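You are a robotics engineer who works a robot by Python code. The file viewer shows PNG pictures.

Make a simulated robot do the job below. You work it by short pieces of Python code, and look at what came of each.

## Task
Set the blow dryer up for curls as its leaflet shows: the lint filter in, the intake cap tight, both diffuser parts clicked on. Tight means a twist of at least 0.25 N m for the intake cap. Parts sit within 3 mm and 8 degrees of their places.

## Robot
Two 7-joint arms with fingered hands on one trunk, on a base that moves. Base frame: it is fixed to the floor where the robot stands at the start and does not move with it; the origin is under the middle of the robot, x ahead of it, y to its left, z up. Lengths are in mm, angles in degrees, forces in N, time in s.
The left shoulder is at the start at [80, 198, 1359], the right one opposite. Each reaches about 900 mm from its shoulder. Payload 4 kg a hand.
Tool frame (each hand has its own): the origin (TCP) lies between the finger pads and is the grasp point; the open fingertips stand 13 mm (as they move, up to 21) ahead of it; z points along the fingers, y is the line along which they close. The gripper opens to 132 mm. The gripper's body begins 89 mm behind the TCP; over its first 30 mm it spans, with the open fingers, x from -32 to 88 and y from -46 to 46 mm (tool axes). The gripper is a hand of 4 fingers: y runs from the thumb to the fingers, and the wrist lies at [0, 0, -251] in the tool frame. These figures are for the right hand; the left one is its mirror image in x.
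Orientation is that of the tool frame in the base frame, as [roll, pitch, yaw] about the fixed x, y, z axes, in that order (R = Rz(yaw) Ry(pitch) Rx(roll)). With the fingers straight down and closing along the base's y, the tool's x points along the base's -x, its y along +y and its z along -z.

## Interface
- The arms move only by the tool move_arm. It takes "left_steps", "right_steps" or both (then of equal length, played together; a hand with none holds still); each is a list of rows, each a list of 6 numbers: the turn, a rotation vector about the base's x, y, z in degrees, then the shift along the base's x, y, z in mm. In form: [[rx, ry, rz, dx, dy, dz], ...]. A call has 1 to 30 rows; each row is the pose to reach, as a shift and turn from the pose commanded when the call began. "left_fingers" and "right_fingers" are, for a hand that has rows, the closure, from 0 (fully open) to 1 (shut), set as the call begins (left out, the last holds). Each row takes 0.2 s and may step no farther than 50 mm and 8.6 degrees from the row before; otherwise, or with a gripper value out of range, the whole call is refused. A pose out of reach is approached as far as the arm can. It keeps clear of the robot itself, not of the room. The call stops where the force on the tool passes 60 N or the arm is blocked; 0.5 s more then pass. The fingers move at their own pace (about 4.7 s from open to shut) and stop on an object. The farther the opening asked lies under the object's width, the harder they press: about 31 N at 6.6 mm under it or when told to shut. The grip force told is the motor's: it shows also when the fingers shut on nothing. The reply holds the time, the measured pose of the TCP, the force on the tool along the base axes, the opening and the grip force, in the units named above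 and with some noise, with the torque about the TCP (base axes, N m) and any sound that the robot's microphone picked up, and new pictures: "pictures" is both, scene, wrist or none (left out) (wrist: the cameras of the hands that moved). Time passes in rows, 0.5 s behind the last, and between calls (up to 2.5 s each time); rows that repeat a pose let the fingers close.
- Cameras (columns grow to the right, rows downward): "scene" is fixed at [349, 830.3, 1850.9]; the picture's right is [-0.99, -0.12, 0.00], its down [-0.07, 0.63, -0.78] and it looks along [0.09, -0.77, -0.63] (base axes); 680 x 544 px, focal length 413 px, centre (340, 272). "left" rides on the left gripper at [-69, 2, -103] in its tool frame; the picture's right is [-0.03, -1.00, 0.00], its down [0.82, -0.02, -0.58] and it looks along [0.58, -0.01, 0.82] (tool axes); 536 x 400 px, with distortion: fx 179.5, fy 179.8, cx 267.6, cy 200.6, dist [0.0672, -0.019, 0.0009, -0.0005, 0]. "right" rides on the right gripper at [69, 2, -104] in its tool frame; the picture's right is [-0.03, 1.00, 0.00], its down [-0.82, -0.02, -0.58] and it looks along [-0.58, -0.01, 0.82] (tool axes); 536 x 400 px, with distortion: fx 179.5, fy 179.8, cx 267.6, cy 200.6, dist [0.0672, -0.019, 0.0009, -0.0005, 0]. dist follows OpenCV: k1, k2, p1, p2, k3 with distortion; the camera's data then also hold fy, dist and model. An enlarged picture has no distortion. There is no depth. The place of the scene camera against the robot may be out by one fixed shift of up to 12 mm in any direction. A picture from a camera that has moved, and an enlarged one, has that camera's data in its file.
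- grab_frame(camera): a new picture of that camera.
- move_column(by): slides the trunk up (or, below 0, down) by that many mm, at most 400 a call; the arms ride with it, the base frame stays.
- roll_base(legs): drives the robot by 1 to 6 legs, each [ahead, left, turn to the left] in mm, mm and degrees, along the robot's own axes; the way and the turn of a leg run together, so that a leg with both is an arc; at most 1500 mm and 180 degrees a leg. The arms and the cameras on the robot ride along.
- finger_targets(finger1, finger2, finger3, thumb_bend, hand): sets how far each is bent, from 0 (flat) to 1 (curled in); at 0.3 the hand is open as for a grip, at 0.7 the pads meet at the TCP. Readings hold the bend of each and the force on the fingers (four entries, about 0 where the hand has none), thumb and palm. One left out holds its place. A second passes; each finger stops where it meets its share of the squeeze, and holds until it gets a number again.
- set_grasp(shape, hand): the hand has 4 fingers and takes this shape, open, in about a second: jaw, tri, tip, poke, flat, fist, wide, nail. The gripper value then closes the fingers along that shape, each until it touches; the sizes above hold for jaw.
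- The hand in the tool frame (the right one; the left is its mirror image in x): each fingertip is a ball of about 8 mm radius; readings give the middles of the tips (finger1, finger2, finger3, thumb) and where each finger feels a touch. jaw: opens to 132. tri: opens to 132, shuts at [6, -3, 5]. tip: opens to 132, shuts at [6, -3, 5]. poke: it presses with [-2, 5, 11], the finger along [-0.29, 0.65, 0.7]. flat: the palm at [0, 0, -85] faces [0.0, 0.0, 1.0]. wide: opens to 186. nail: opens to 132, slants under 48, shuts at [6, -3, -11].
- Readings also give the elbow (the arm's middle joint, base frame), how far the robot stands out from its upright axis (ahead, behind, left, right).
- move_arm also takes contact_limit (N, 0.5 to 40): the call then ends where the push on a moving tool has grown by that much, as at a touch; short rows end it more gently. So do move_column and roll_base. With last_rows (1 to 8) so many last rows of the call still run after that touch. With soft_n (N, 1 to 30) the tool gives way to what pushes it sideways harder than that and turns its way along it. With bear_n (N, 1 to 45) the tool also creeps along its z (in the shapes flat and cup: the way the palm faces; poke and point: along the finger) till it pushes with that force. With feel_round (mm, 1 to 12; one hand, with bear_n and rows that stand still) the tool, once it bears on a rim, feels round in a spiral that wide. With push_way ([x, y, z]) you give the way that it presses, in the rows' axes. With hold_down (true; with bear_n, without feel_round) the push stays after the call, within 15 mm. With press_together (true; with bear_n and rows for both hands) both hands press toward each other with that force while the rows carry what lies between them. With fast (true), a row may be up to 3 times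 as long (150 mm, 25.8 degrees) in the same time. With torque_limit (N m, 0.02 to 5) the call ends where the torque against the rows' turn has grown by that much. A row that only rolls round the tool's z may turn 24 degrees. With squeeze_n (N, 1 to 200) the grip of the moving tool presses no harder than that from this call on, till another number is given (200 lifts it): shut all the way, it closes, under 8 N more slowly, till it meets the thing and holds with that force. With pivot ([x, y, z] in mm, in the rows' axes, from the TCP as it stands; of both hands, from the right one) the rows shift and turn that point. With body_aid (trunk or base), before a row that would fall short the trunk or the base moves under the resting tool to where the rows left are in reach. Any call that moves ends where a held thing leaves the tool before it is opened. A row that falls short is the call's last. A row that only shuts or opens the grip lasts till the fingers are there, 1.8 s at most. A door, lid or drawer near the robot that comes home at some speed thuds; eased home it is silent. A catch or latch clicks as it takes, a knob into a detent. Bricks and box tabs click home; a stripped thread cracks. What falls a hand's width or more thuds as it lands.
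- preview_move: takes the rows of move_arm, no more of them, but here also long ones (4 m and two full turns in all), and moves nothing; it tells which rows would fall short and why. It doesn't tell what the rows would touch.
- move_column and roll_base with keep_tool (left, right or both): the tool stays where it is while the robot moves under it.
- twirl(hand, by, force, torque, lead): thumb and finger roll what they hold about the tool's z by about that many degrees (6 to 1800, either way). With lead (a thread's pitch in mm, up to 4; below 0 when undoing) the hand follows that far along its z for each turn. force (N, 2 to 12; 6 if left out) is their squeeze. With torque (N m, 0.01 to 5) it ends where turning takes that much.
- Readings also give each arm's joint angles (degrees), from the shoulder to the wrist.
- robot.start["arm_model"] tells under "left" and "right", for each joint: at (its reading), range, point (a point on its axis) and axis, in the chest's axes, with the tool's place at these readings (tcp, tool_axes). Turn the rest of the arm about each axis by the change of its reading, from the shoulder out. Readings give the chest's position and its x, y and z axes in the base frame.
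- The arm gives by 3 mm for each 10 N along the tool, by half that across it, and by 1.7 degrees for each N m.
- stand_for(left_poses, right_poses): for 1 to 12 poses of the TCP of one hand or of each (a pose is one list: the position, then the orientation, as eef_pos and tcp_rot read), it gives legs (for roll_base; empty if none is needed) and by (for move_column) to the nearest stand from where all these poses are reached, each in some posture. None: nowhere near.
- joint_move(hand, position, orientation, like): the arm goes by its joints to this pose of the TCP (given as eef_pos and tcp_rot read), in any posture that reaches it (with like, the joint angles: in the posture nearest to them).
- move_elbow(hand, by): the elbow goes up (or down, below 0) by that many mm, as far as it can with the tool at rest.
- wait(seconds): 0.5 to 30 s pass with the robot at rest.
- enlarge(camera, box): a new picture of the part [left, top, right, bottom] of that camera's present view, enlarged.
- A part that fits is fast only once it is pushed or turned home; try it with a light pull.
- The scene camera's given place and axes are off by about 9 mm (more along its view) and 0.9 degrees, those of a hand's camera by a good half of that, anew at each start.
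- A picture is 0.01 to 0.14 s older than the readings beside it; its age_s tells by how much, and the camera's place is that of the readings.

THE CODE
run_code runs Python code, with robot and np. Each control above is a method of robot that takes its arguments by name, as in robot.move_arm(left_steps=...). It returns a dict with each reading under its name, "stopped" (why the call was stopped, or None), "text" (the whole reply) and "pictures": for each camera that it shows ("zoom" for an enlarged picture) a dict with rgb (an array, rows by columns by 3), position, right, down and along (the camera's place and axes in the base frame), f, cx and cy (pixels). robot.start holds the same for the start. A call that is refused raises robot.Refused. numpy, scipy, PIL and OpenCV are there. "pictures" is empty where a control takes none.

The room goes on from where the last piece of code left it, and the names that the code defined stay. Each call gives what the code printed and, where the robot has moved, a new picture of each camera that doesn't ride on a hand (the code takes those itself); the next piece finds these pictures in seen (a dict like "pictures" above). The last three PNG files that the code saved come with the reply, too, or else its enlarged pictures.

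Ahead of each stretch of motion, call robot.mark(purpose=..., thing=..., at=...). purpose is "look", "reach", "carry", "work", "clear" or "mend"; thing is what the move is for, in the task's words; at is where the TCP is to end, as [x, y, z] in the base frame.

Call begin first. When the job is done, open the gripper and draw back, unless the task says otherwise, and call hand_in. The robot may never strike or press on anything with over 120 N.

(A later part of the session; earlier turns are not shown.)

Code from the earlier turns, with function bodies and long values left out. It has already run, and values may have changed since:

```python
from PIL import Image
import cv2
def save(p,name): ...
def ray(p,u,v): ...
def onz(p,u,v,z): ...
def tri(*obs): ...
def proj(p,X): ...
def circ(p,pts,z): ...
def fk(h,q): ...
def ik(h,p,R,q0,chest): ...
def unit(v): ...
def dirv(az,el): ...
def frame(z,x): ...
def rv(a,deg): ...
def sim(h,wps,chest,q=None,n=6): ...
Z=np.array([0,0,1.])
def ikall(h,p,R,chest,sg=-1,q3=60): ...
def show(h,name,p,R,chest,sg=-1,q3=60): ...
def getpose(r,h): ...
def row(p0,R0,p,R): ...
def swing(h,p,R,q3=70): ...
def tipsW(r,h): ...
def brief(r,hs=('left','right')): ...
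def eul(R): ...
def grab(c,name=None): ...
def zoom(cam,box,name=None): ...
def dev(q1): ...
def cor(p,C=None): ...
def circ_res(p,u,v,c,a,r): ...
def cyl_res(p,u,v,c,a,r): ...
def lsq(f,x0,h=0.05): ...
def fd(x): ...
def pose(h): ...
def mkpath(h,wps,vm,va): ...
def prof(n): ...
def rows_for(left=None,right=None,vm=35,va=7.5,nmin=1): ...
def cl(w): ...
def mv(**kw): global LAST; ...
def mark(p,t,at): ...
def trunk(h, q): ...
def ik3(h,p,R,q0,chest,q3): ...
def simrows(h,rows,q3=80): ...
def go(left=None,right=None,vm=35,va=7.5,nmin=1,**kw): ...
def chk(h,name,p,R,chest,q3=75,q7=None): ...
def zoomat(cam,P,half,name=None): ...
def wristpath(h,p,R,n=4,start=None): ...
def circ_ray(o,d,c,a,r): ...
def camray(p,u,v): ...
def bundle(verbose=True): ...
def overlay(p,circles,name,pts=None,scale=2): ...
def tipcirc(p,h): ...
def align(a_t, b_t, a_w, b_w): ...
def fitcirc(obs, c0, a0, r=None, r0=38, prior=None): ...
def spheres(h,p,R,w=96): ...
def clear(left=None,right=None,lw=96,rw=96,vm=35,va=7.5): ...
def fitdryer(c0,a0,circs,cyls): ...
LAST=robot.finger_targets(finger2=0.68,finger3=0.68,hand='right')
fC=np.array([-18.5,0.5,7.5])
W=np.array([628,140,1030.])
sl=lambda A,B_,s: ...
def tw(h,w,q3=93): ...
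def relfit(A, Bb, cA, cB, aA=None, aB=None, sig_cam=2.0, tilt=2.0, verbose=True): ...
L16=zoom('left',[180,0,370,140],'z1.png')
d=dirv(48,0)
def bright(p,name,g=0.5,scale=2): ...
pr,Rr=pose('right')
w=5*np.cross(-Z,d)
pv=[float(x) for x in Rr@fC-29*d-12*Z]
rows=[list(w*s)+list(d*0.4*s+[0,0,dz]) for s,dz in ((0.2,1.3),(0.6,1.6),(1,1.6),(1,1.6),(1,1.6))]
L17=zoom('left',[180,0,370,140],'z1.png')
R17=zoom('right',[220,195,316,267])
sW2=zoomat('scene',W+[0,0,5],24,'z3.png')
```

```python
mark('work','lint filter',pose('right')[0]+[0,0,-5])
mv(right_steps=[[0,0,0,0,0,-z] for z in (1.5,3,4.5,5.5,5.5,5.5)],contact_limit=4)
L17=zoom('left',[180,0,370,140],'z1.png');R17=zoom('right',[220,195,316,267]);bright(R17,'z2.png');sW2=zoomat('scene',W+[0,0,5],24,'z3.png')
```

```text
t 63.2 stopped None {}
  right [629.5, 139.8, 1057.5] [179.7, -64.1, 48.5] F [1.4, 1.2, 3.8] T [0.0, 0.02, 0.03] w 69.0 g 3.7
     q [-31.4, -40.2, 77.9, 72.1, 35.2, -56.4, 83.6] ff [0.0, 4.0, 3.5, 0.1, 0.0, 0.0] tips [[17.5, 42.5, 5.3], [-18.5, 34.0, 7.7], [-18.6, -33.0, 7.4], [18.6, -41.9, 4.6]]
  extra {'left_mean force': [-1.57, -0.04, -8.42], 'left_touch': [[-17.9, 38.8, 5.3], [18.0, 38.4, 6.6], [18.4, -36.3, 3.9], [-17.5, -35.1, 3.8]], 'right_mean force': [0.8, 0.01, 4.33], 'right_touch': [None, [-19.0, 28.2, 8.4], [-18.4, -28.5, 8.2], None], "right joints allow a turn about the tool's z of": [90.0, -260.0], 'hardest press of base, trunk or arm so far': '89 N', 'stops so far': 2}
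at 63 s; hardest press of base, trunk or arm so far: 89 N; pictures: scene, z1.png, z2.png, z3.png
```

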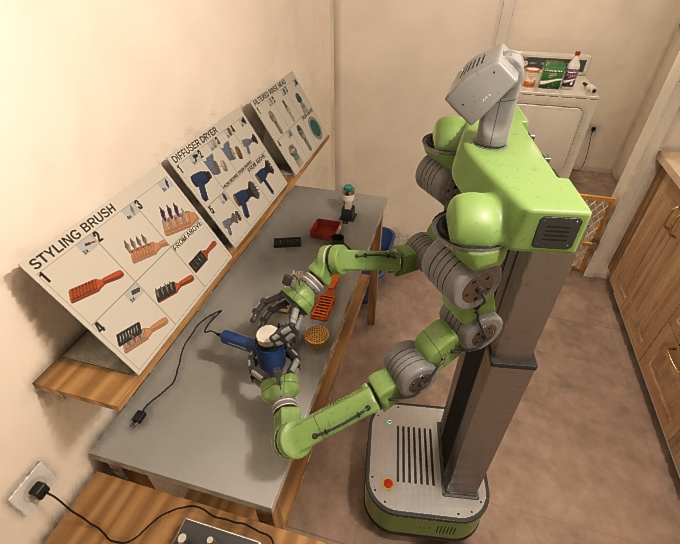

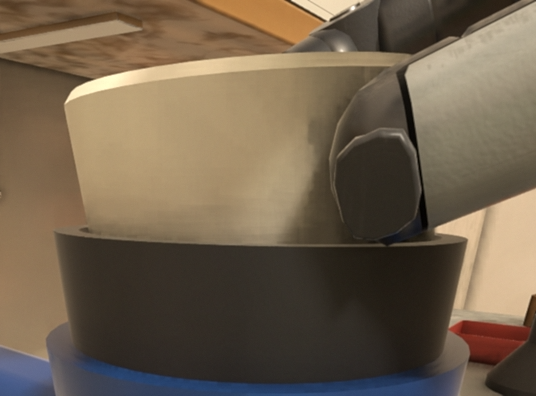

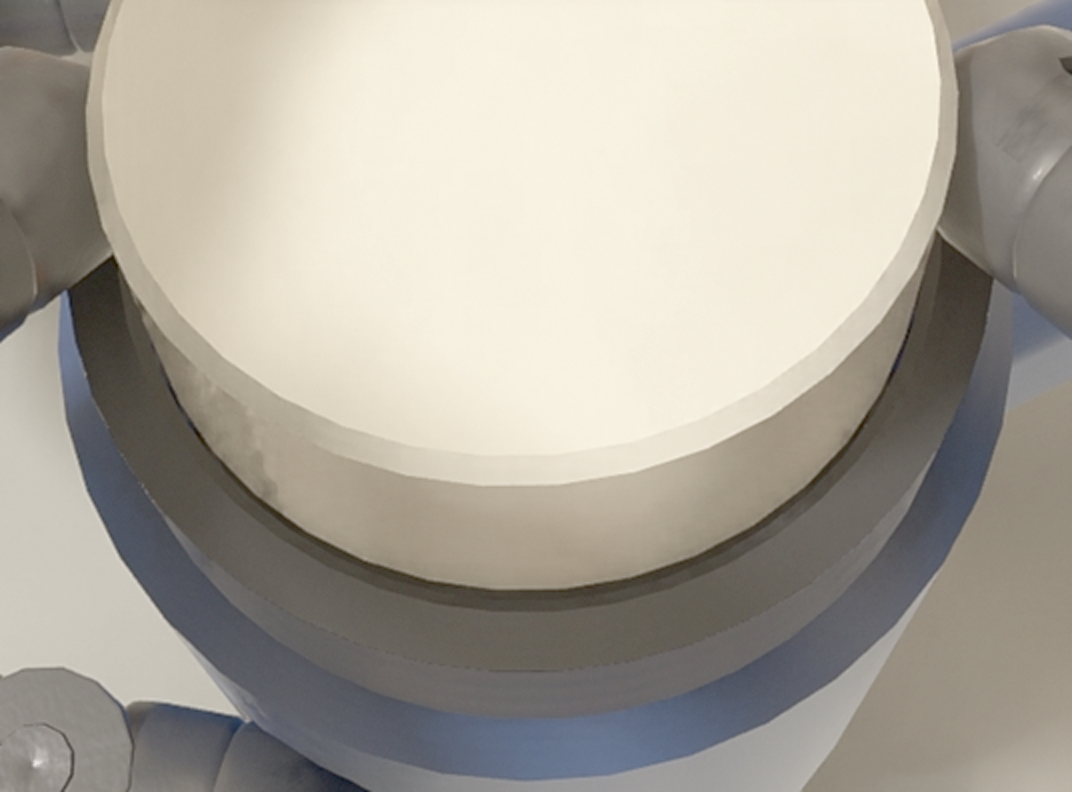

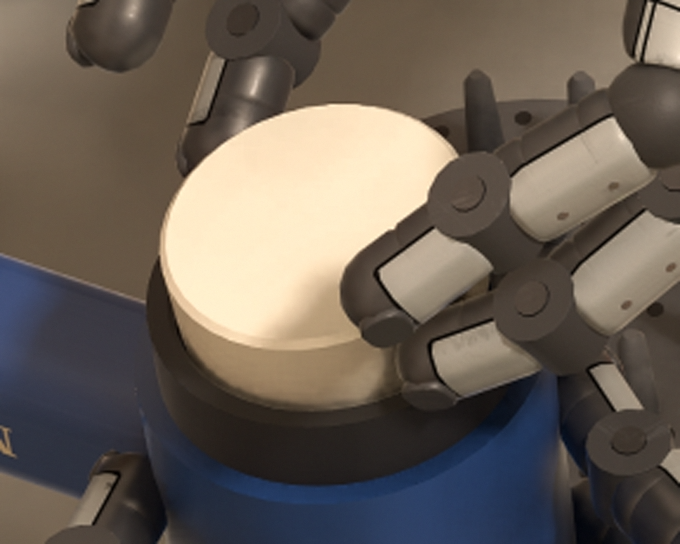

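```python
pr,Rr=pose('right');W=np.array([630.3,139.3,1029.3])
mark('clear','lint filter',pr+[0,0,2])
mv(right_steps=[[0,0,0,0,0,1.5],[0,0,0,0,0,2]],right_fingers=cl(68),squeeze_n=14)
pr,Rr=pose('right');Rp=frame(-Z,dirv(115,0));Tp=W+[0,0,16+13+12]
WR=[(pr+[0,0,28],Rr),(W+[0,0,62],sl(Rr,Rp,0.55)),(Tp,Rp)]
L18=zoom('left',[180,0,370,140],'z1.png')
o=clear(None,WR,lw=76,rw=69,vm=25,va=7)
```

```text
t 64.1 stopped None {}
  right [629.8, 139.3, 1056.3] [179.6, -63.9, 48.5] F [-0.2, 0.4, -0.3] T [-0.02, 0.0, 0.01] w 65.7 g 0.1
     q [-31.4, -40.0, 77.9, 71.8, 35.2, -56.7, 83.8] ff [0.0, 0.0, 0.1, 0.0, 0.0, 0.0] tips [[18.1, 45.8, 5.8], [-18.0, 38.3, 7.9], [-17.8, -36.9, 8.3], [19.4, -46.3, 5.1]]
  extra {'left_touch': [[-17.8, 38.7, 5.0], [18.3, 39.7, 6.7], [17.6, -35.4, 4.1], [-17.6, -36.0, 4.0]], "right joints allow a turn about the tool's z of": [90.0, -260.0], 'hardest press of base, trunk or arm so far': '89 N', 'stops so far': 2}
hands [50. 54. 58. 61. 61. 62. 63. 65. 67. 68. 67. 66. 65. 62. 59.]
shelf [121. 118. 117. 115. 113. 112. 112. 109. 107. 106. 106. 104. 101. 100. 100.]
table [49. 49. 49. 49. 49. 49. 49. 49. 49. 49. 49. 49. 49. 49. 49.]
right_steps (79.5, array([ -38.,   31.,   74.,    2.,   50., -135.,   64.]), np.float64(0.1))
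at 64 s; hardest press of base, trunk or arm so far: 89 N; pictures: scene, z1.png
```

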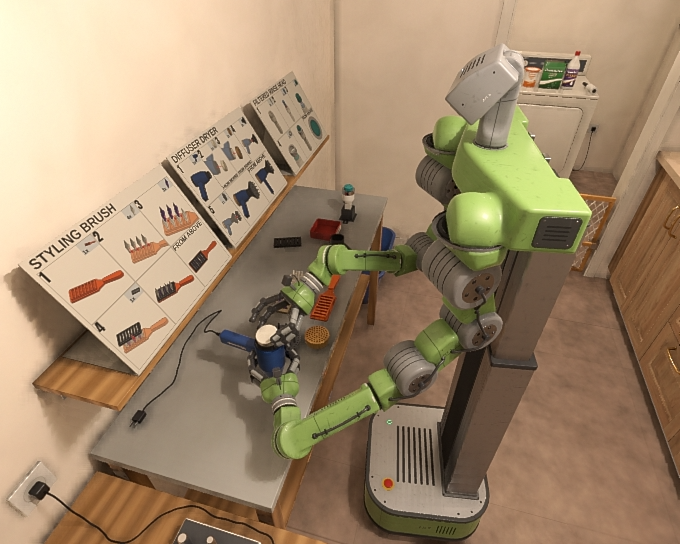

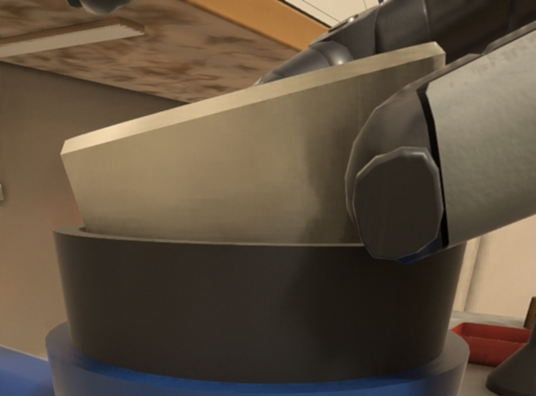

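```python
R18=zoom('right',[195,160,355,280]);bright(R18,'z1.png',0.7);sW3=zoomat('scene',W+[0,0,5],24,'z2.png');bright(L18,'z3.png',0.7)
print(tipsW(LAST,'right'))
```

```text
[[ 672.7  118.6 1070.1]
 [ 657.8  113.1 1036.8]
 [ 602.1  163.6 1036.6]
 [ 604.   180.  1071.3]]
at 64 s; hardest press of base, trunk or arm so far: 89 N; pictures: z1.png, z2.png, z3.png
```

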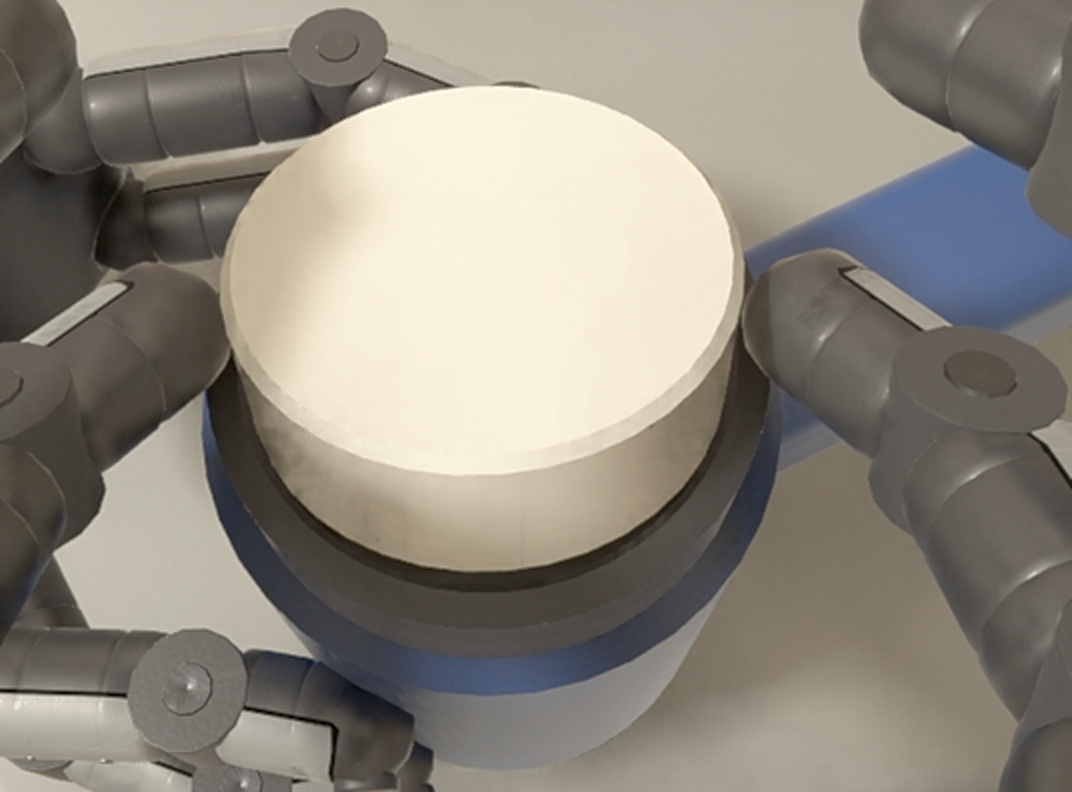

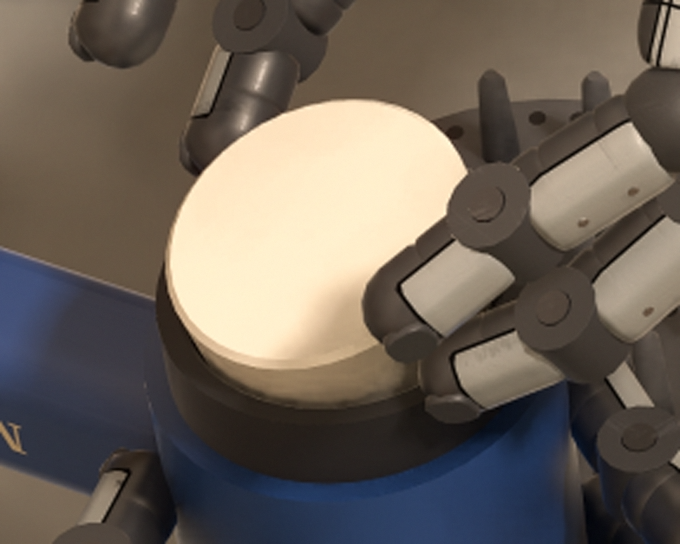

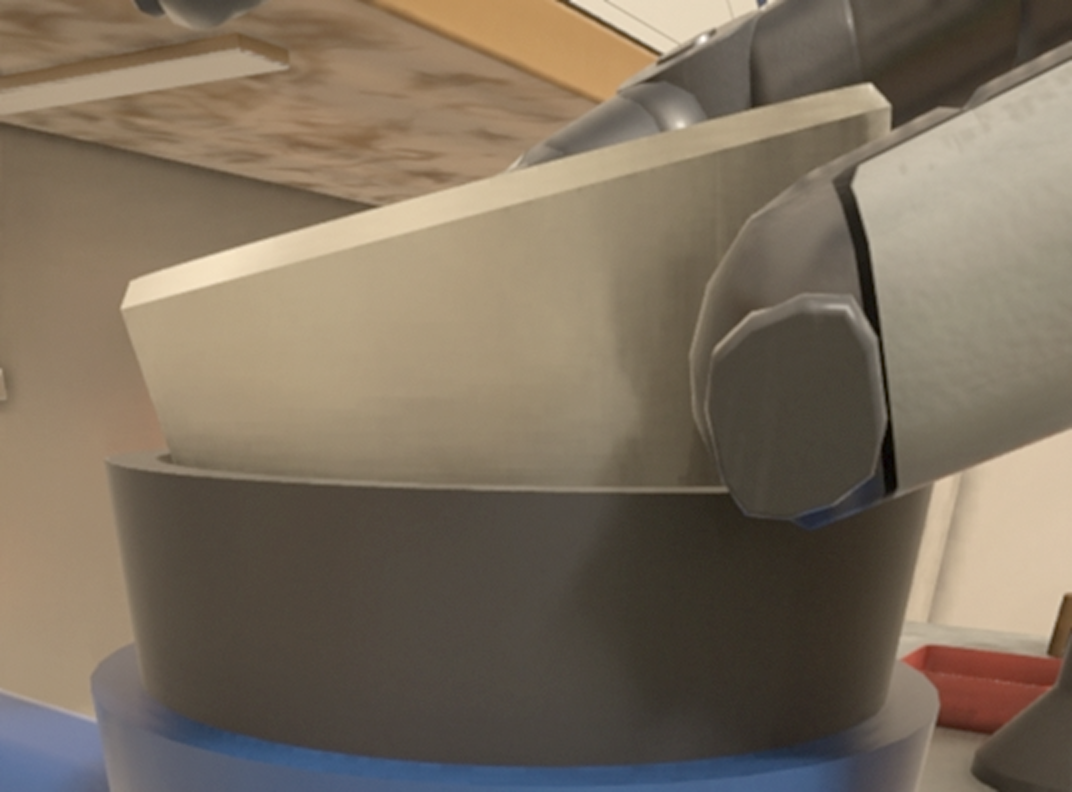

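```python
h2=lambda l:[(u/2,v/2) for u,v in l]
neck=[(L18,[(54,233),(69,335),(446,345)],None,34),
 (R18,h2([(215,440),(290,565),(400,620),(490,630),(600,612),(700,548),(768,420)]),0,34),(R18,h2([(205,460),(280,618),(400,684),(500,694),(620,668),(720,595),(780,450)]),15,38),
 (sW3,[(155,300),(184,375),(249,414),(319,422),(399,406)],0,34)]
filt=[(R18,h2([(220,285),(260,385),(360,455),(480,475),(610,450),(710,375),(745,280)]),-17,28.9),(R18,h2([(270,175),(370,105),(485,86),(600,105),(695,170)]),-18,27.9),
 (sW3,[(165,265),(195,335),(280,369),(370,348)],-17,28.9),(sW3,[(195,182),(270,117),(355,99),(440,128)],-18,27.9),
 (L18,h2([(125,320),(168,445),(891,120)]),None,28.9)]
nC,nA,fB,fA=relfit(neck,filt,W,W+[0,0,-5],aB=unit([-.14,-.14,-1]),tilt=6);print(np.degrees(fA),np.degrees(nA))
```

```text
A [ 630.   138.8 1030.6] [-1.6  0.2] B [ 629.3  139.  1030.3] [-1.7 -2.1] B-A [-0.7  0.1 -0.3] 
cams ['left', 'right', 'scene'] [ 0.4 -0.3 -0.1 -0.3  0.3  0.5 -0.1 -0.  -0.5] 
res [-0.2  0.4  0.2  0.1  0.6  0.1 -0.2  0.1  0.1 -0.1 -0.3  0.4  0.1 -0.3 -0.   0.2  0.   0.3  0.2  0.2 -0.  -0.3 -0.2 -0.4 -0.1 -0.1  0.  -0.1 -0.1 -0.2  0.3
  0.1  0.1 -0.3 -0.1 -0.4  0.   0.2 -0.   0.2 -0.3  0.3 -0.1 -0.1 -0.2]
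[ -9.5  -9.8 -55.6] [ -1.6   0.2 -57.3]
at 64 s; hardest press of base, trunk or arm so far: 89 N; pictures: none, as the robot has not moved
```

```python
def side(p,u,v,C=None):
    C=W if C is None else C
    q=cor(p);o,dd=ray(q,u,v);n=unit((C-o)*[1,1,0]);P=o+dd*((C-o)@n)/(dd@n);rt=np.cross(n,Z);return np.array([(P-C)@rt,P[2]-C[2]])
for n,(u,v) in dict(rimL=(54,231),rimR=(467,238),inL=(78,229),inR=(441,236),blueL=(45,340),botL=(99,209),botL2=(90,200),topL=(70,24),botR=(438,217),botR2=(447,208)).items(): print(n,side(L16,u,v))
for n,(u,v) in dict(topL=(65,141),topL2=(60.5,154),topR=(436,42),topR2=(445.5,53),wallL=(86,229)).items(): print(n,side(L18,u,v))
```

```text
rimL [-36.5  -1.2]
rimR [35.1 -0.5]
inL [-32.2  -0.8]
inR [30.6 -0.4]
blueL [-41.7 -19.3]
botL [-28.2   2.2]
botL2 [-29.5   3.4]
topL [-29.2  24.5]
botR [29.4  2.3]
botR2 [30.6  3.6]
topL [-30.7  10.8]
topL2 [-31.8   9.1]
topR [26.1 23.2]
topR2 [27.7 22. ]
wallL [-29.2  -1.1]
at 64 s; hardest press of base, trunk or arm so far: 89 N; pictures: none, as the robot has not moved
```

```python
pr,Rr=pose('right');d=dirv(46,0);fa=unit(-Z*np.cos(np.radians(13))-d*np.sin(np.radians(13)))
Rg=frame(fa,d);Tg=np.array([631.6,141.4,1042])-5*fa
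WR=[(pr+[0,0,8],sl(Rr,Rg,0.05)),(np.array([632,141,1059.]),sl(Rr,Rg,0.55)),(Tg+[0,0,4],sl(Rr,Rg,0.95)),(Tg,Rg)]
o=clear(None,WR,lw=76,rw=74,vm=20,va=6);assert o[:,1].min()>25
mark('mend','lint filter',Tg)
go(right=WR,rw=72,vm=20,va=6,hold=2)
L19=zoom('left',[160,0,390,170]);bright(L19,'z1.png',0.7);R19=zoom('right',[150,110,390,290],'z2.png');sW3=zoomat('scene',W+[0,0,5],30,'z3.png');print(tipsW(LAST,'right'))
```

```text
hands [45. 47. 46. 44. 43. 41. 40. 38. 37. 36. 34. 31. 29. 28.]
shelf [120. 118. 117. 115. 114. 113. 112. 111. 108. 106.  97.  81.  71.  66.]
table [49. 49. 49. 49. 49. 49. 49. 49. 49. 49. 49. 49. 49. 49.]
right_steps (86.8, array([ -39.,   51.,   44.,    2.,   55., -143.,  139.]), np.float64(0.4))
right_steps trunk 86.8 [ -39.   51.   44.    2.   55. -143.  139.] 0.4
rows 16
t 68.0 stopped None {}
  right [632.5, 142.3, 1047.1] [-180.0, 13.0, 45.9] F [0.7, 0.0, 0.7] T [0.0, 0.03, 0.03] w 72.6 g 0.2
     q [-39.0, 51.3, 45.5, 0.9, 54.6, -143.1, 138.9] ff [0.0, 0.1, 0.1, 0.0, 0.1, 0.0] tips [[17.6, 44.6, 5.0], [-18.7, 44.4, 7.2], [-18.0, -44.5, 5.2], [19.2, -43.6, 4.3]]
  extra {'left_mean force': [-0.14, -0.25, -4.29], 'left_touch': [[-17.2, 39.1, 5.6], [18.0, 39.9, 4.3], [18.4, -36.3, 3.6], [-17.6, -35.7, 4.0]], 'right_mean force': [-0.01, -0.25, -0.14], "right joints allow a turn about the tool's z of": [30.0, -320.0], 'hardest press of base, trunk or arm so far': '89 N', 'stops so far': 2}
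[[ 675.7  122.8 1038.3]
 [ 650.6   97.2 1044.3]
 [ 587.5  159.8 1046.1]
 [ 613.5  185.4 1038.6]]
at 68 s; hardest press of base, trunk or arm so far: 89 N; pictures: scene, z1.png, z2.png, z3.png
```

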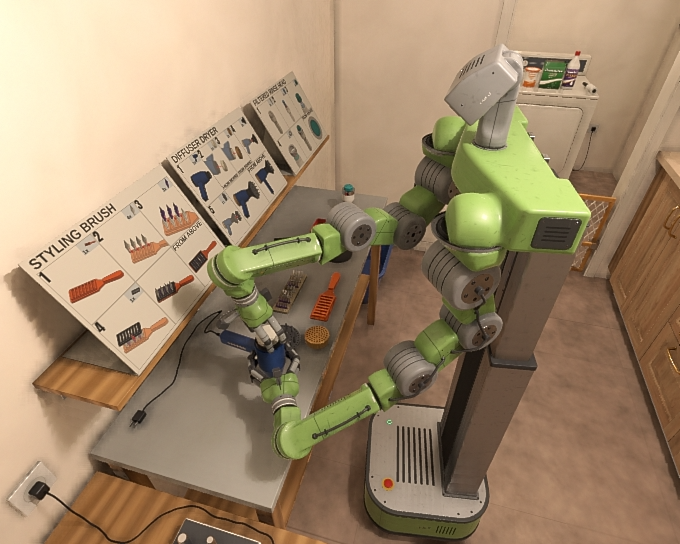

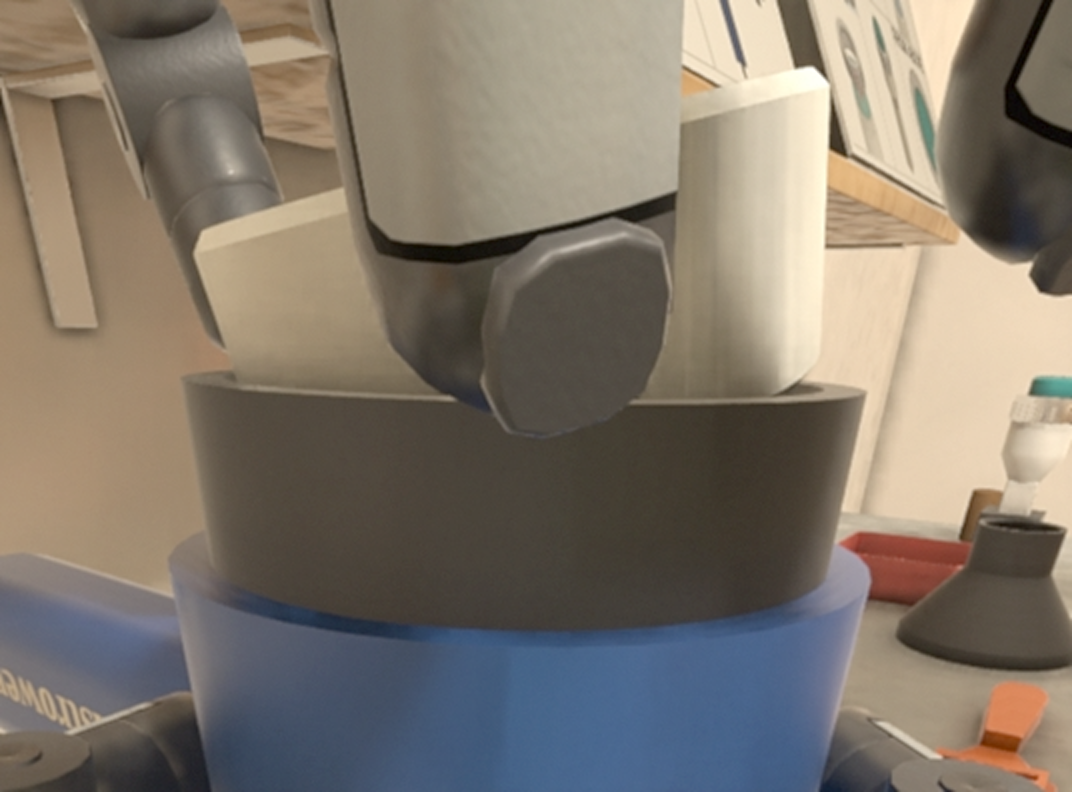

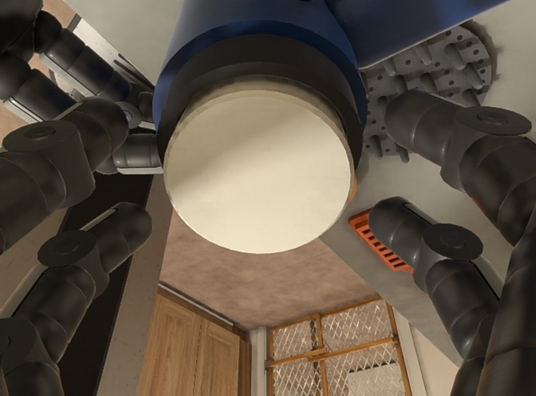

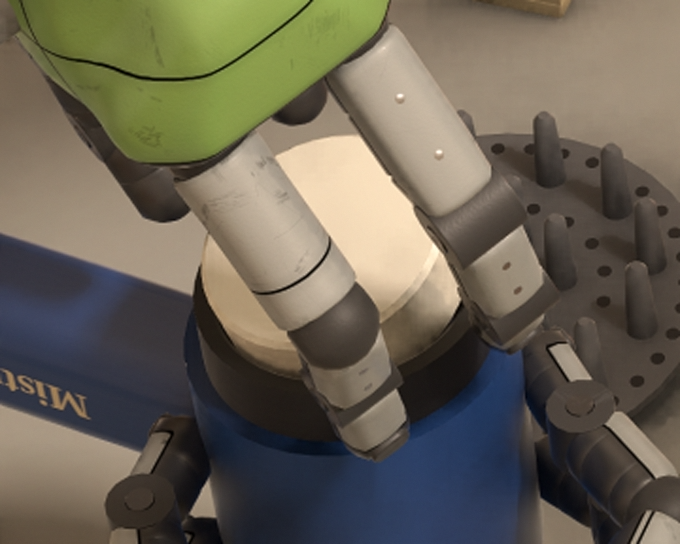

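```python
pr,Rr=pose('right')
c_,a_,e=fitcirc([(R19,[(167,172),(192,120),(258,95),(325,119),(350,175),(325,229),(262,254),(195,230)],0,27.9)],pr,Rr[:,2],prior=1);tc=Rr.T@(c_-pr);print(tc,np.degrees(Rr.T@a_),e)
assert tc[2]<3 and np.abs(tc[:2]).max()<3
mv(right_steps=[[0]*6]*2,right_fingers=1.0,squeeze_n=10)
L19=zoom('left',[160,0,390,170]);bright(L19,'z1.png',0.7);R19=zoom('right',[150,110,390,290],'z2.png');sW3=zoomat('scene',W+[0,0,5],30,'z3.png');print(tipsW(LAST,'right'))
```

```text
[-3.2  0.3  3.2] [-0.8 -0.2 57.3] [-0.1 -0.1  0.2  0.2 -0.3 -0.1  0.4 -0.1 -0.2  0.3]
Traceback (most recent call last):
  File "code83", line 4, in <module>
    assert tc[2]<3 and np.abs(tc[:2]).max()<3
           ^^^^^^^^^^^^^^^^^^^^^^^^^^^^^^^^^^
AssertionError
at 68 s; hardest press of base, trunk or arm so far: 89 N; pictures: none, as the robot has not moved
```

```python
mv(right_steps=[[0,0,0,-0.6,-0.6,-0.3]]*2+[[0,0,0,-0.6,-0.6,-0.3]]*6,right_fingers=1.0,squeeze_n=10)
L19=zoom('left',[160,0,390,170]);bright(L19,'z1.png',0.7);R19=zoom('right',[150,110,390,290],'z2.png');sW3=zoomat('scene',W+[0,0,5],30,'z3.png');print(tipsW(LAST,'right'))
```

```text
t 71.2 stopped None {}
  right [630.7, 141.1, 1047.8] [-180.0, 13.0, 45.9] F [-0.1, 0.0, -0.3] T [0.02, -0.03, 0.03] w 41.8 g 10.3
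     q [-39.1, 50.6, 46.6, 0.9, 55.0, -143.6, 139.3] ff [9.1, 8.5, 8.2, 0.1, 8.4, 0.0] tips [[18.5, 29.8, 4.5], [-18.2, 26.6, 5.8], [-18.4, -26.3, 5.4], [19.4, -29.1, 5.2]]
  extra {'left_mean force': [-0.49, 0.35, -4.74], 'left_touch': [[-17.8, 39.3, 5.4], [18.5, 39.1, 4.7], [17.9, -35.6, 4.0], [-18.1, -36.0, 3.9]], 'right_mean force': [0.45, -0.15, 0.66], 'right_touch': [[16.1, 26.6, 6.4], [-14.6, 22.7, 5.1], [-16.0, -22.2, 4.9], [16.0, -23.8, 5.3]], "right joints allow a turn about the tool's z of": [30.0, -320.0], 'hardest press of base, trunk or arm so far': '89 N', 'stops so far': 2}
[[ 663.9  132.6 1039.3]
 [ 636.6  108.9 1046.2]
 [ 598.5  145.7 1046.7]
 [ 622.1  174.1 1038.4]]
at 71 s; hardest press of base, trunk or arm so far: 89 N; pictures: scene, z1.png, z2.png, z3.png
```

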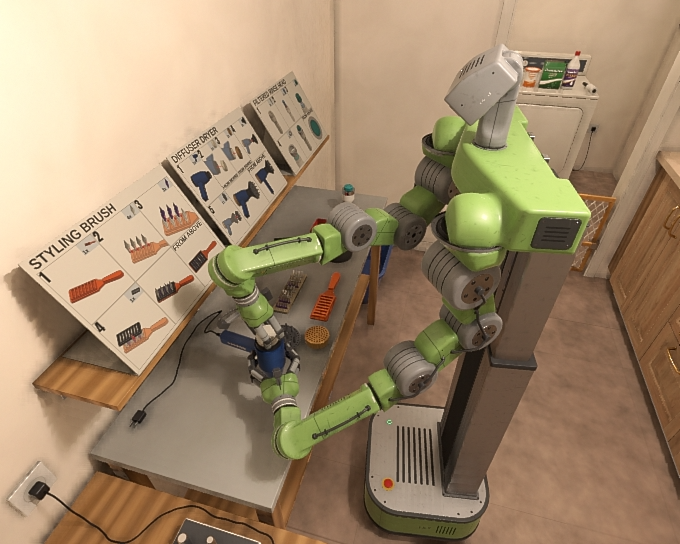

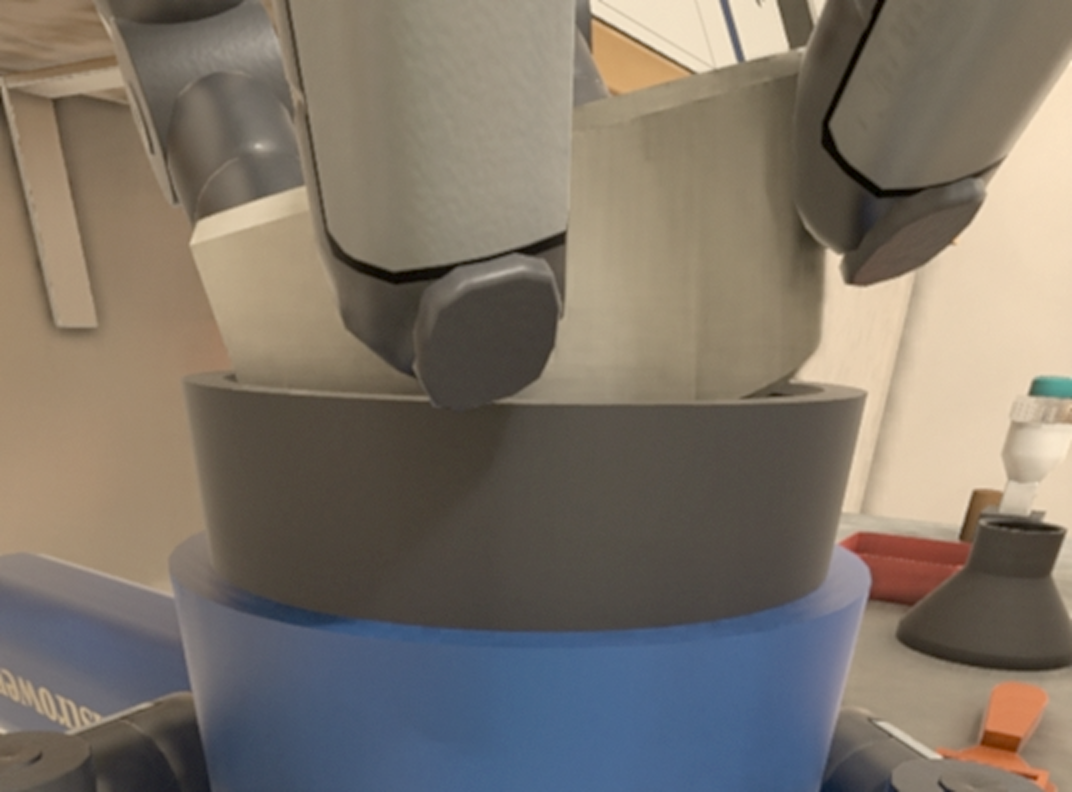

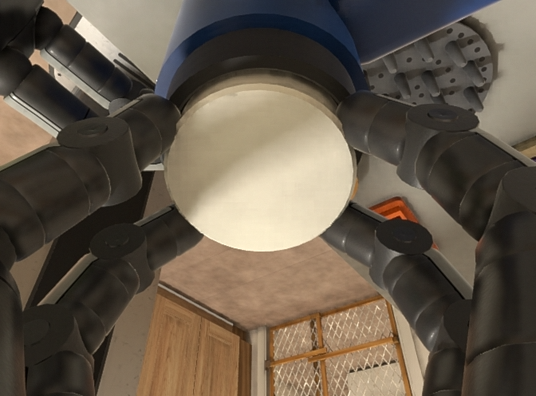

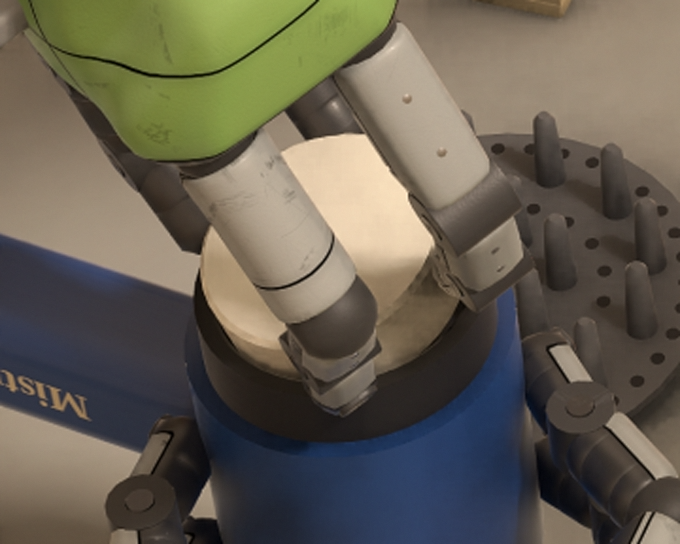

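```python
pr,Rr=pose('right');w=13.5*np.cross(-Z,d);pv=[float(x) for x in Rr@np.array([1.2,0.2,21])]
rows=[list(w*s)+list(d*2.2*s+[0,0,dz]) for s,dz in ((0.12,0.6),(0.35,1.2),(0.62,1.6),(0.85,1.8),(1,1.8),(1,1.8),(1,1.8))]
mv(right_steps=rows,pivot=pv)
L19=zoom('left',[160,0,390,170]);bright(L19,'z1.png',0.7);R19=zoom('right',[200,110,340,215]);bright(R19,'z2.png');sW3=zoomat('scene',W+[0,0,5],24);bright(sW3,'z3.png',0.6,1)
```

```text
t 72.7 stopped None {}
  right [628.0, 139.1, 1050.2] [-179.9, -0.6, 46.1] F [-0.4, 0.5, -0.5] T [-0.03, 0.02, 0.01] w 41.8 g 10.1
     q [-38.3, 26.1, 69.7, 12.9, 52.6, -138.0, 134.7] ff [8.8, 8.4, 8.4, 0.0, 8.5, 0.0] tips [[18.5, 29.8, 4.5], [-18.2, 26.6, 5.8], [-18.4, -26.3, 5.4], [19.4, -29.1, 5.2]]
  extra {'left_mean force': [-0.26, 0.32, -4.12], 'left_touch': [[-17.2, 38.5, 5.2], [18.1, 38.4, 4.0], [17.8, -35.6, 3.6], [-18.0, -35.8, 5.3]], 'right_mean force': [0.04, 0.11, -0.04], 'right_touch': [[16.4, 25.5, 4.8], [-14.8, 23.0, 5.1], [-14.9, -22.2, 4.8], [16.3, -24.0, 5.0]], "right joints allow a turn about the tool's z of": [40.0, -320.0], 'hardest press of base, trunk or arm so far': '89 N', 'stops so far': 2}
at 73 s; hardest press of base, trunk or arm so far: 89 N; pictures: scene, z1.png, z2.png, z3.png
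```

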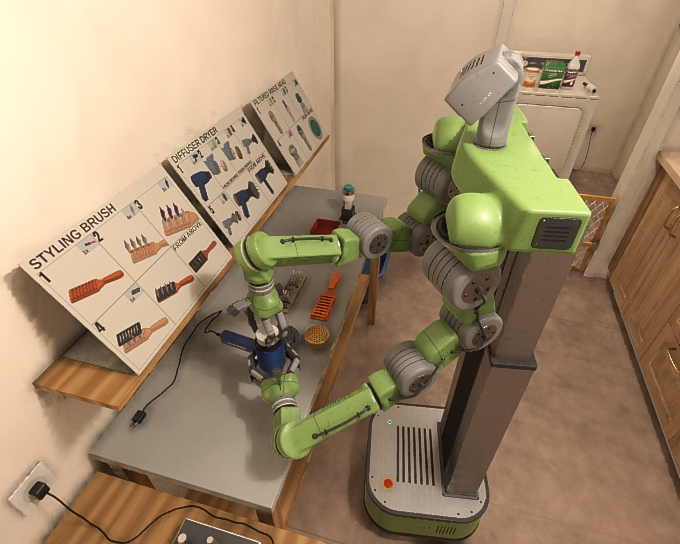

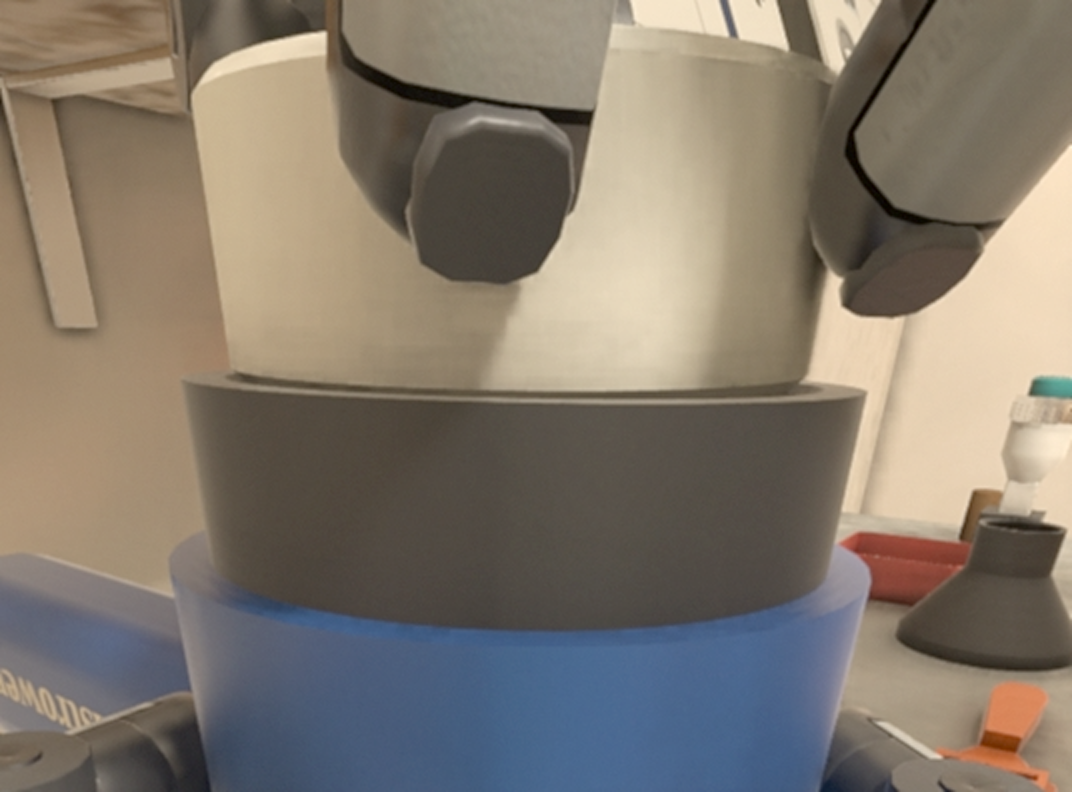

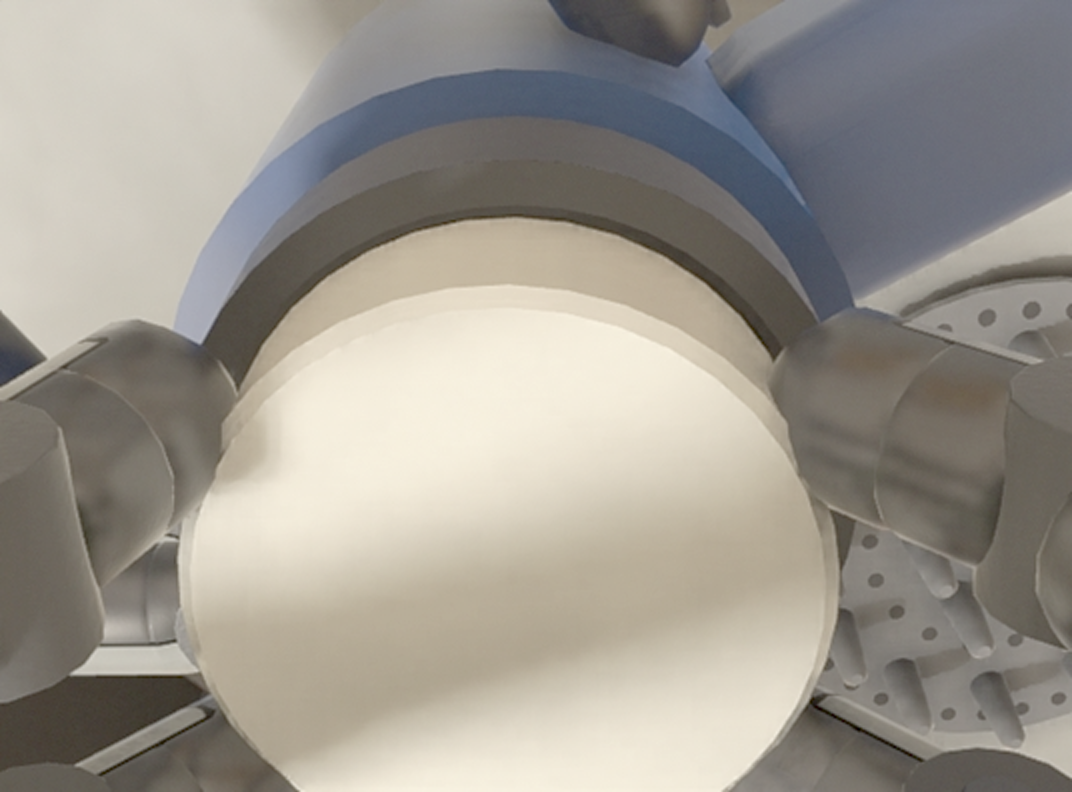

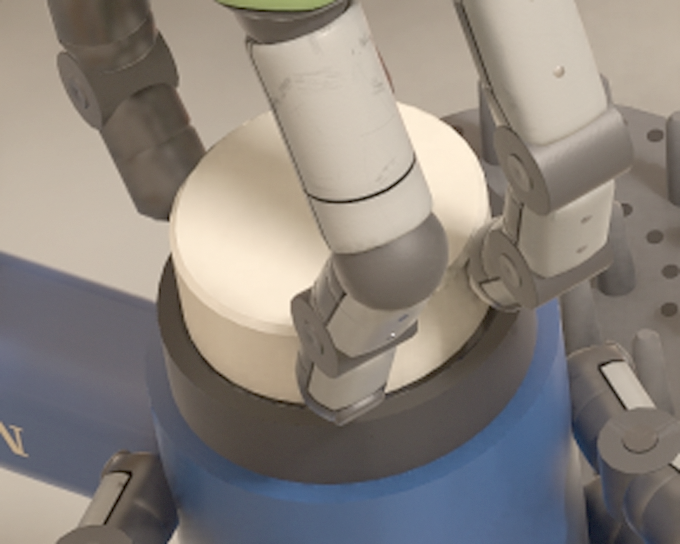

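```python
mark('work','lint filter',pose('right')[0]+[0,-1.3,-9])
mv(right_steps=[[0,0,0,0.1,-1.3,-z] for z in (0,1.5,3,4.5,6,7.5,9,9,9)],contact_limit=4)
L19=zoom('left',[160,0,390,170]);bright(L19,'z1.png',0.7);R19=zoom('right',[200,110,340,215]);bright(R19,'z2.png');sW3=zoomat('scene',W+[0,0,5],24);bright(sW3,'z3.png',0.6,1)
```

```text
t 74.6 stopped stopped in row 7 (right hand): the force on the tool changed by as much as was asked; the commanded pose now lies on the row's line, as far along as the tool got {}
  right [628.4, 137.9, 1045.1] [-180.0, -0.6, 46.0] F [-0.8, -0.5, 2.5] T [0.01, 0.01, -0.01] w 41.7 g 10.2
     q [-38.2, 25.4, 68.1, 15.8, 53.6, -139.4, 135.6] ff [9.2, 9.0, 8.9, 0.0, 10.3, 0.0] tips [[18.5, 29.8, 4.5], [-18.2, 26.6, 5.8], [-18.4, -26.3, 5.4], [19.4, -29.1, 5.2]]
  extra {'left_touch': [[-18.7, 38.9, 5.2], [17.6, 38.3, 4.8], [17.9, -36.3, 3.8], [-17.6, -36.4, 4.4]], 'right_touch': [[15.8, 25.1, 5.4], [-14.7, 22.9, 4.8], [-16.3, -21.9, 4.7], [16.5, -24.7, 5.3]], "right joints allow a turn about the tool's z of": [40.0, -320.0], 'hardest press of base, trunk or arm so far': '89 N', 'stops so far': 2, 'stopped in row 7 (right hand)': "the force on the tool changed by as much as was asked; the commanded pose now lies on the row's line, as far along as the tool got"}
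at 75 s; hardest press of base, trunk or arm so far: 89 N; pictures: scene, z1.png, z2.png, z3.png
```

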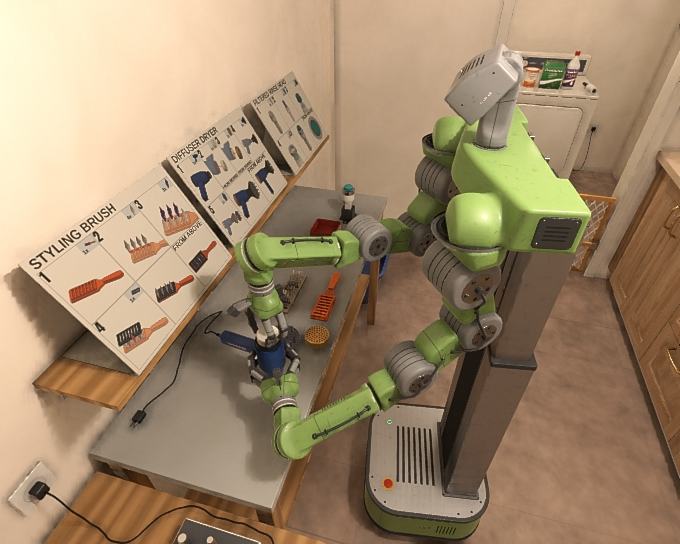

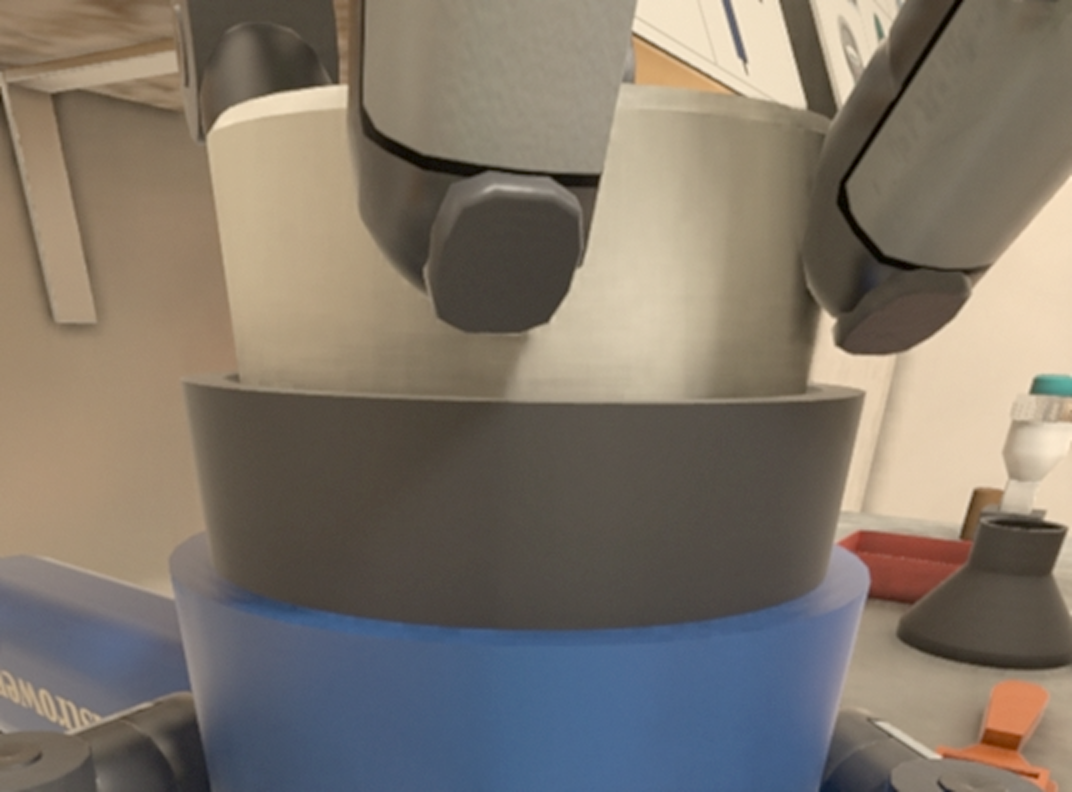

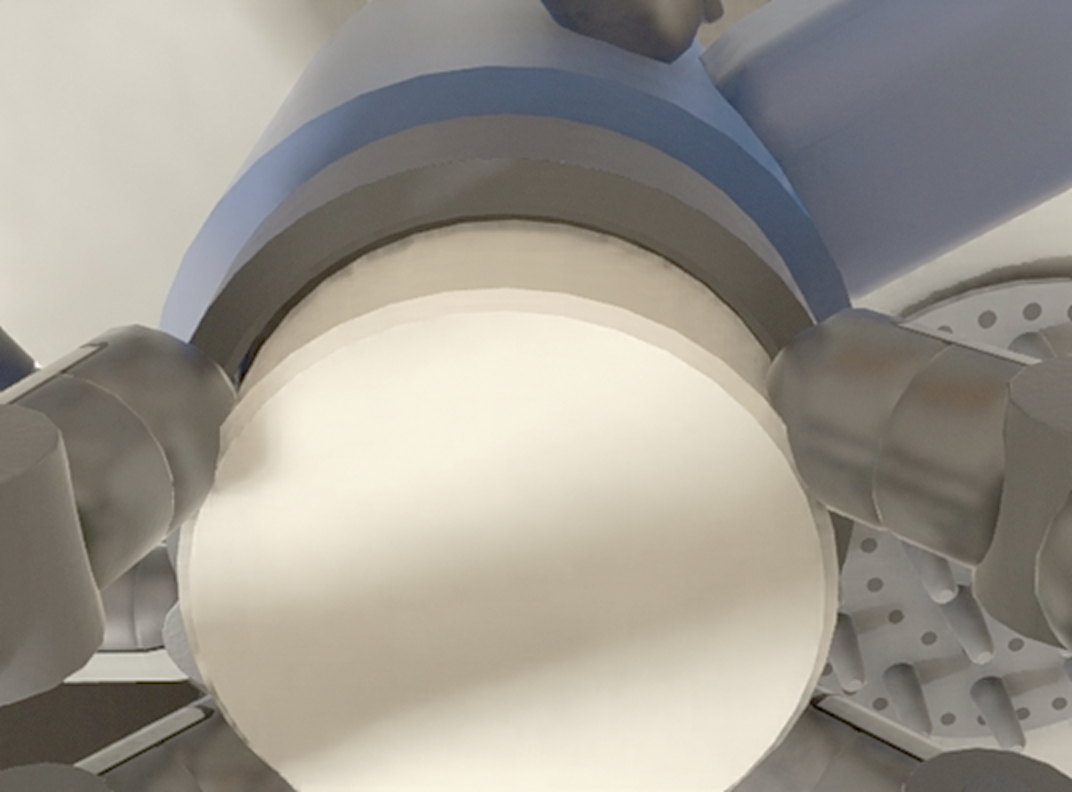

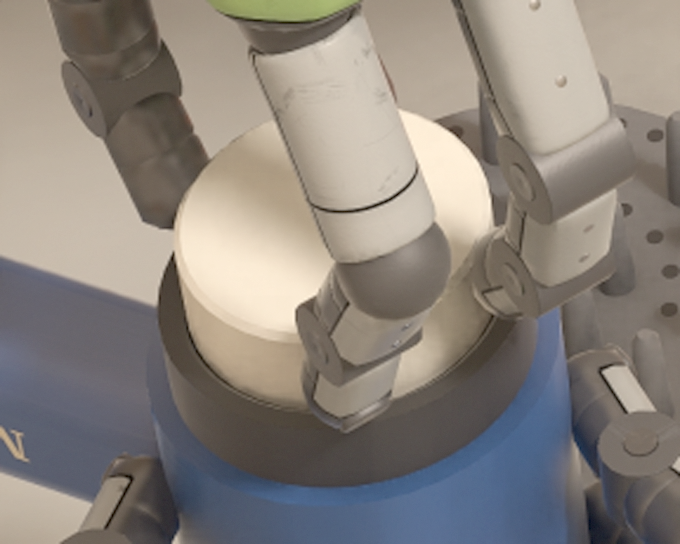

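```python
mv(right_steps=[[0,0,0,0,0.2,-z] for z in (2,4,6,7.5,9,10,10,10)],contact_limit=14);brief(LAST,['left'])
L19=zoom('left',[160,0,390,170]);bright(L19,'z1.png',0.7)
```

```text
t 76.4 stopped None {}
  right [629.6, 137.0, 1042.7] [179.9, -0.8, 46.1] F [-2.3, -1.0, 13.1] T [-0.05, -0.01, -0.02] w 41.7 g 9.8
     q [-38.2, 24.8, 67.9, 16.5, 52.9, -138.5, 134.9] ff [9.2, 10.2, 9.8, 0.0, 10.8, 0.0] tips [[18.5, 29.8, 4.5], [-18.2, 26.6, 5.8], [-18.4, -26.3, 5.4], [19.4, -29.1, 5.2]]
  extra {'left_mean force': [2.33, 1.29, -17.51], 'left_touch': [[-18.1, 38.5, 5.2], [18.8, 39.1, 4.7], [18.0, -35.9, 4.5], [-18.9, -35.6, 3.5]], 'right_mean force': [-1.76, -1.11, 13.59], 'right_touch': [[15.9, 25.3, 5.0], [-15.4, 23.2, 5.0], [-16.3, -22.0, 5.4], [15.9, -24.1, 5.2]], "right joints allow a turn about the tool's z of": [40.0, -320.0], 'hardest press of base, trunk or arm so far': '89 N', 'stops so far': 2}
t 76.4 stopped None {}
  left [627.0, 144.1, 964.7] [-127.4, 89.6, 166.6] F [1.6, 0.3, -17.8] T [0.16, 0.33, 0.04] w 66.5 g 31.4
     q [28.8, -20.9, 62.7, 33.5, 127.3, -116.2, 24.2] ff [28.6, 29.9, 27.0, 0.1, 28.9, 0.0] tips [[-18.0, 44.5, 4.8], [18.3, 44.2, 5.9], [18.5, -41.4, 5.1], [-17.7, -40.3, 4.5]]
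  extra {'left_mean force': [2.33, 1.29, -17.51], 'left_touch': [[-18.1, 38.5, 5.2], [18.8, 39.1, 4.7], [18.0, -35.9, 4.5], [-18.9, -35.6, 3.5]], 'right_mean force': [-1.76, -1.11, 13.59], 'right_touch': [[15.9, 25.3, 5.0], [-15.4, 23.2, 5.0], [-16.3, -22.0, 5.4], [15.9, -24.1, 5.2]], "right joints allow a turn about the tool's z of": [40.0, -320.0], 'hardest press of base, trunk or arm so far': '89 N', 'stops so far': 2}
at 76 s; hardest press of base, trunk or arm so far: 89 N; pictures: scene, z1.png
```

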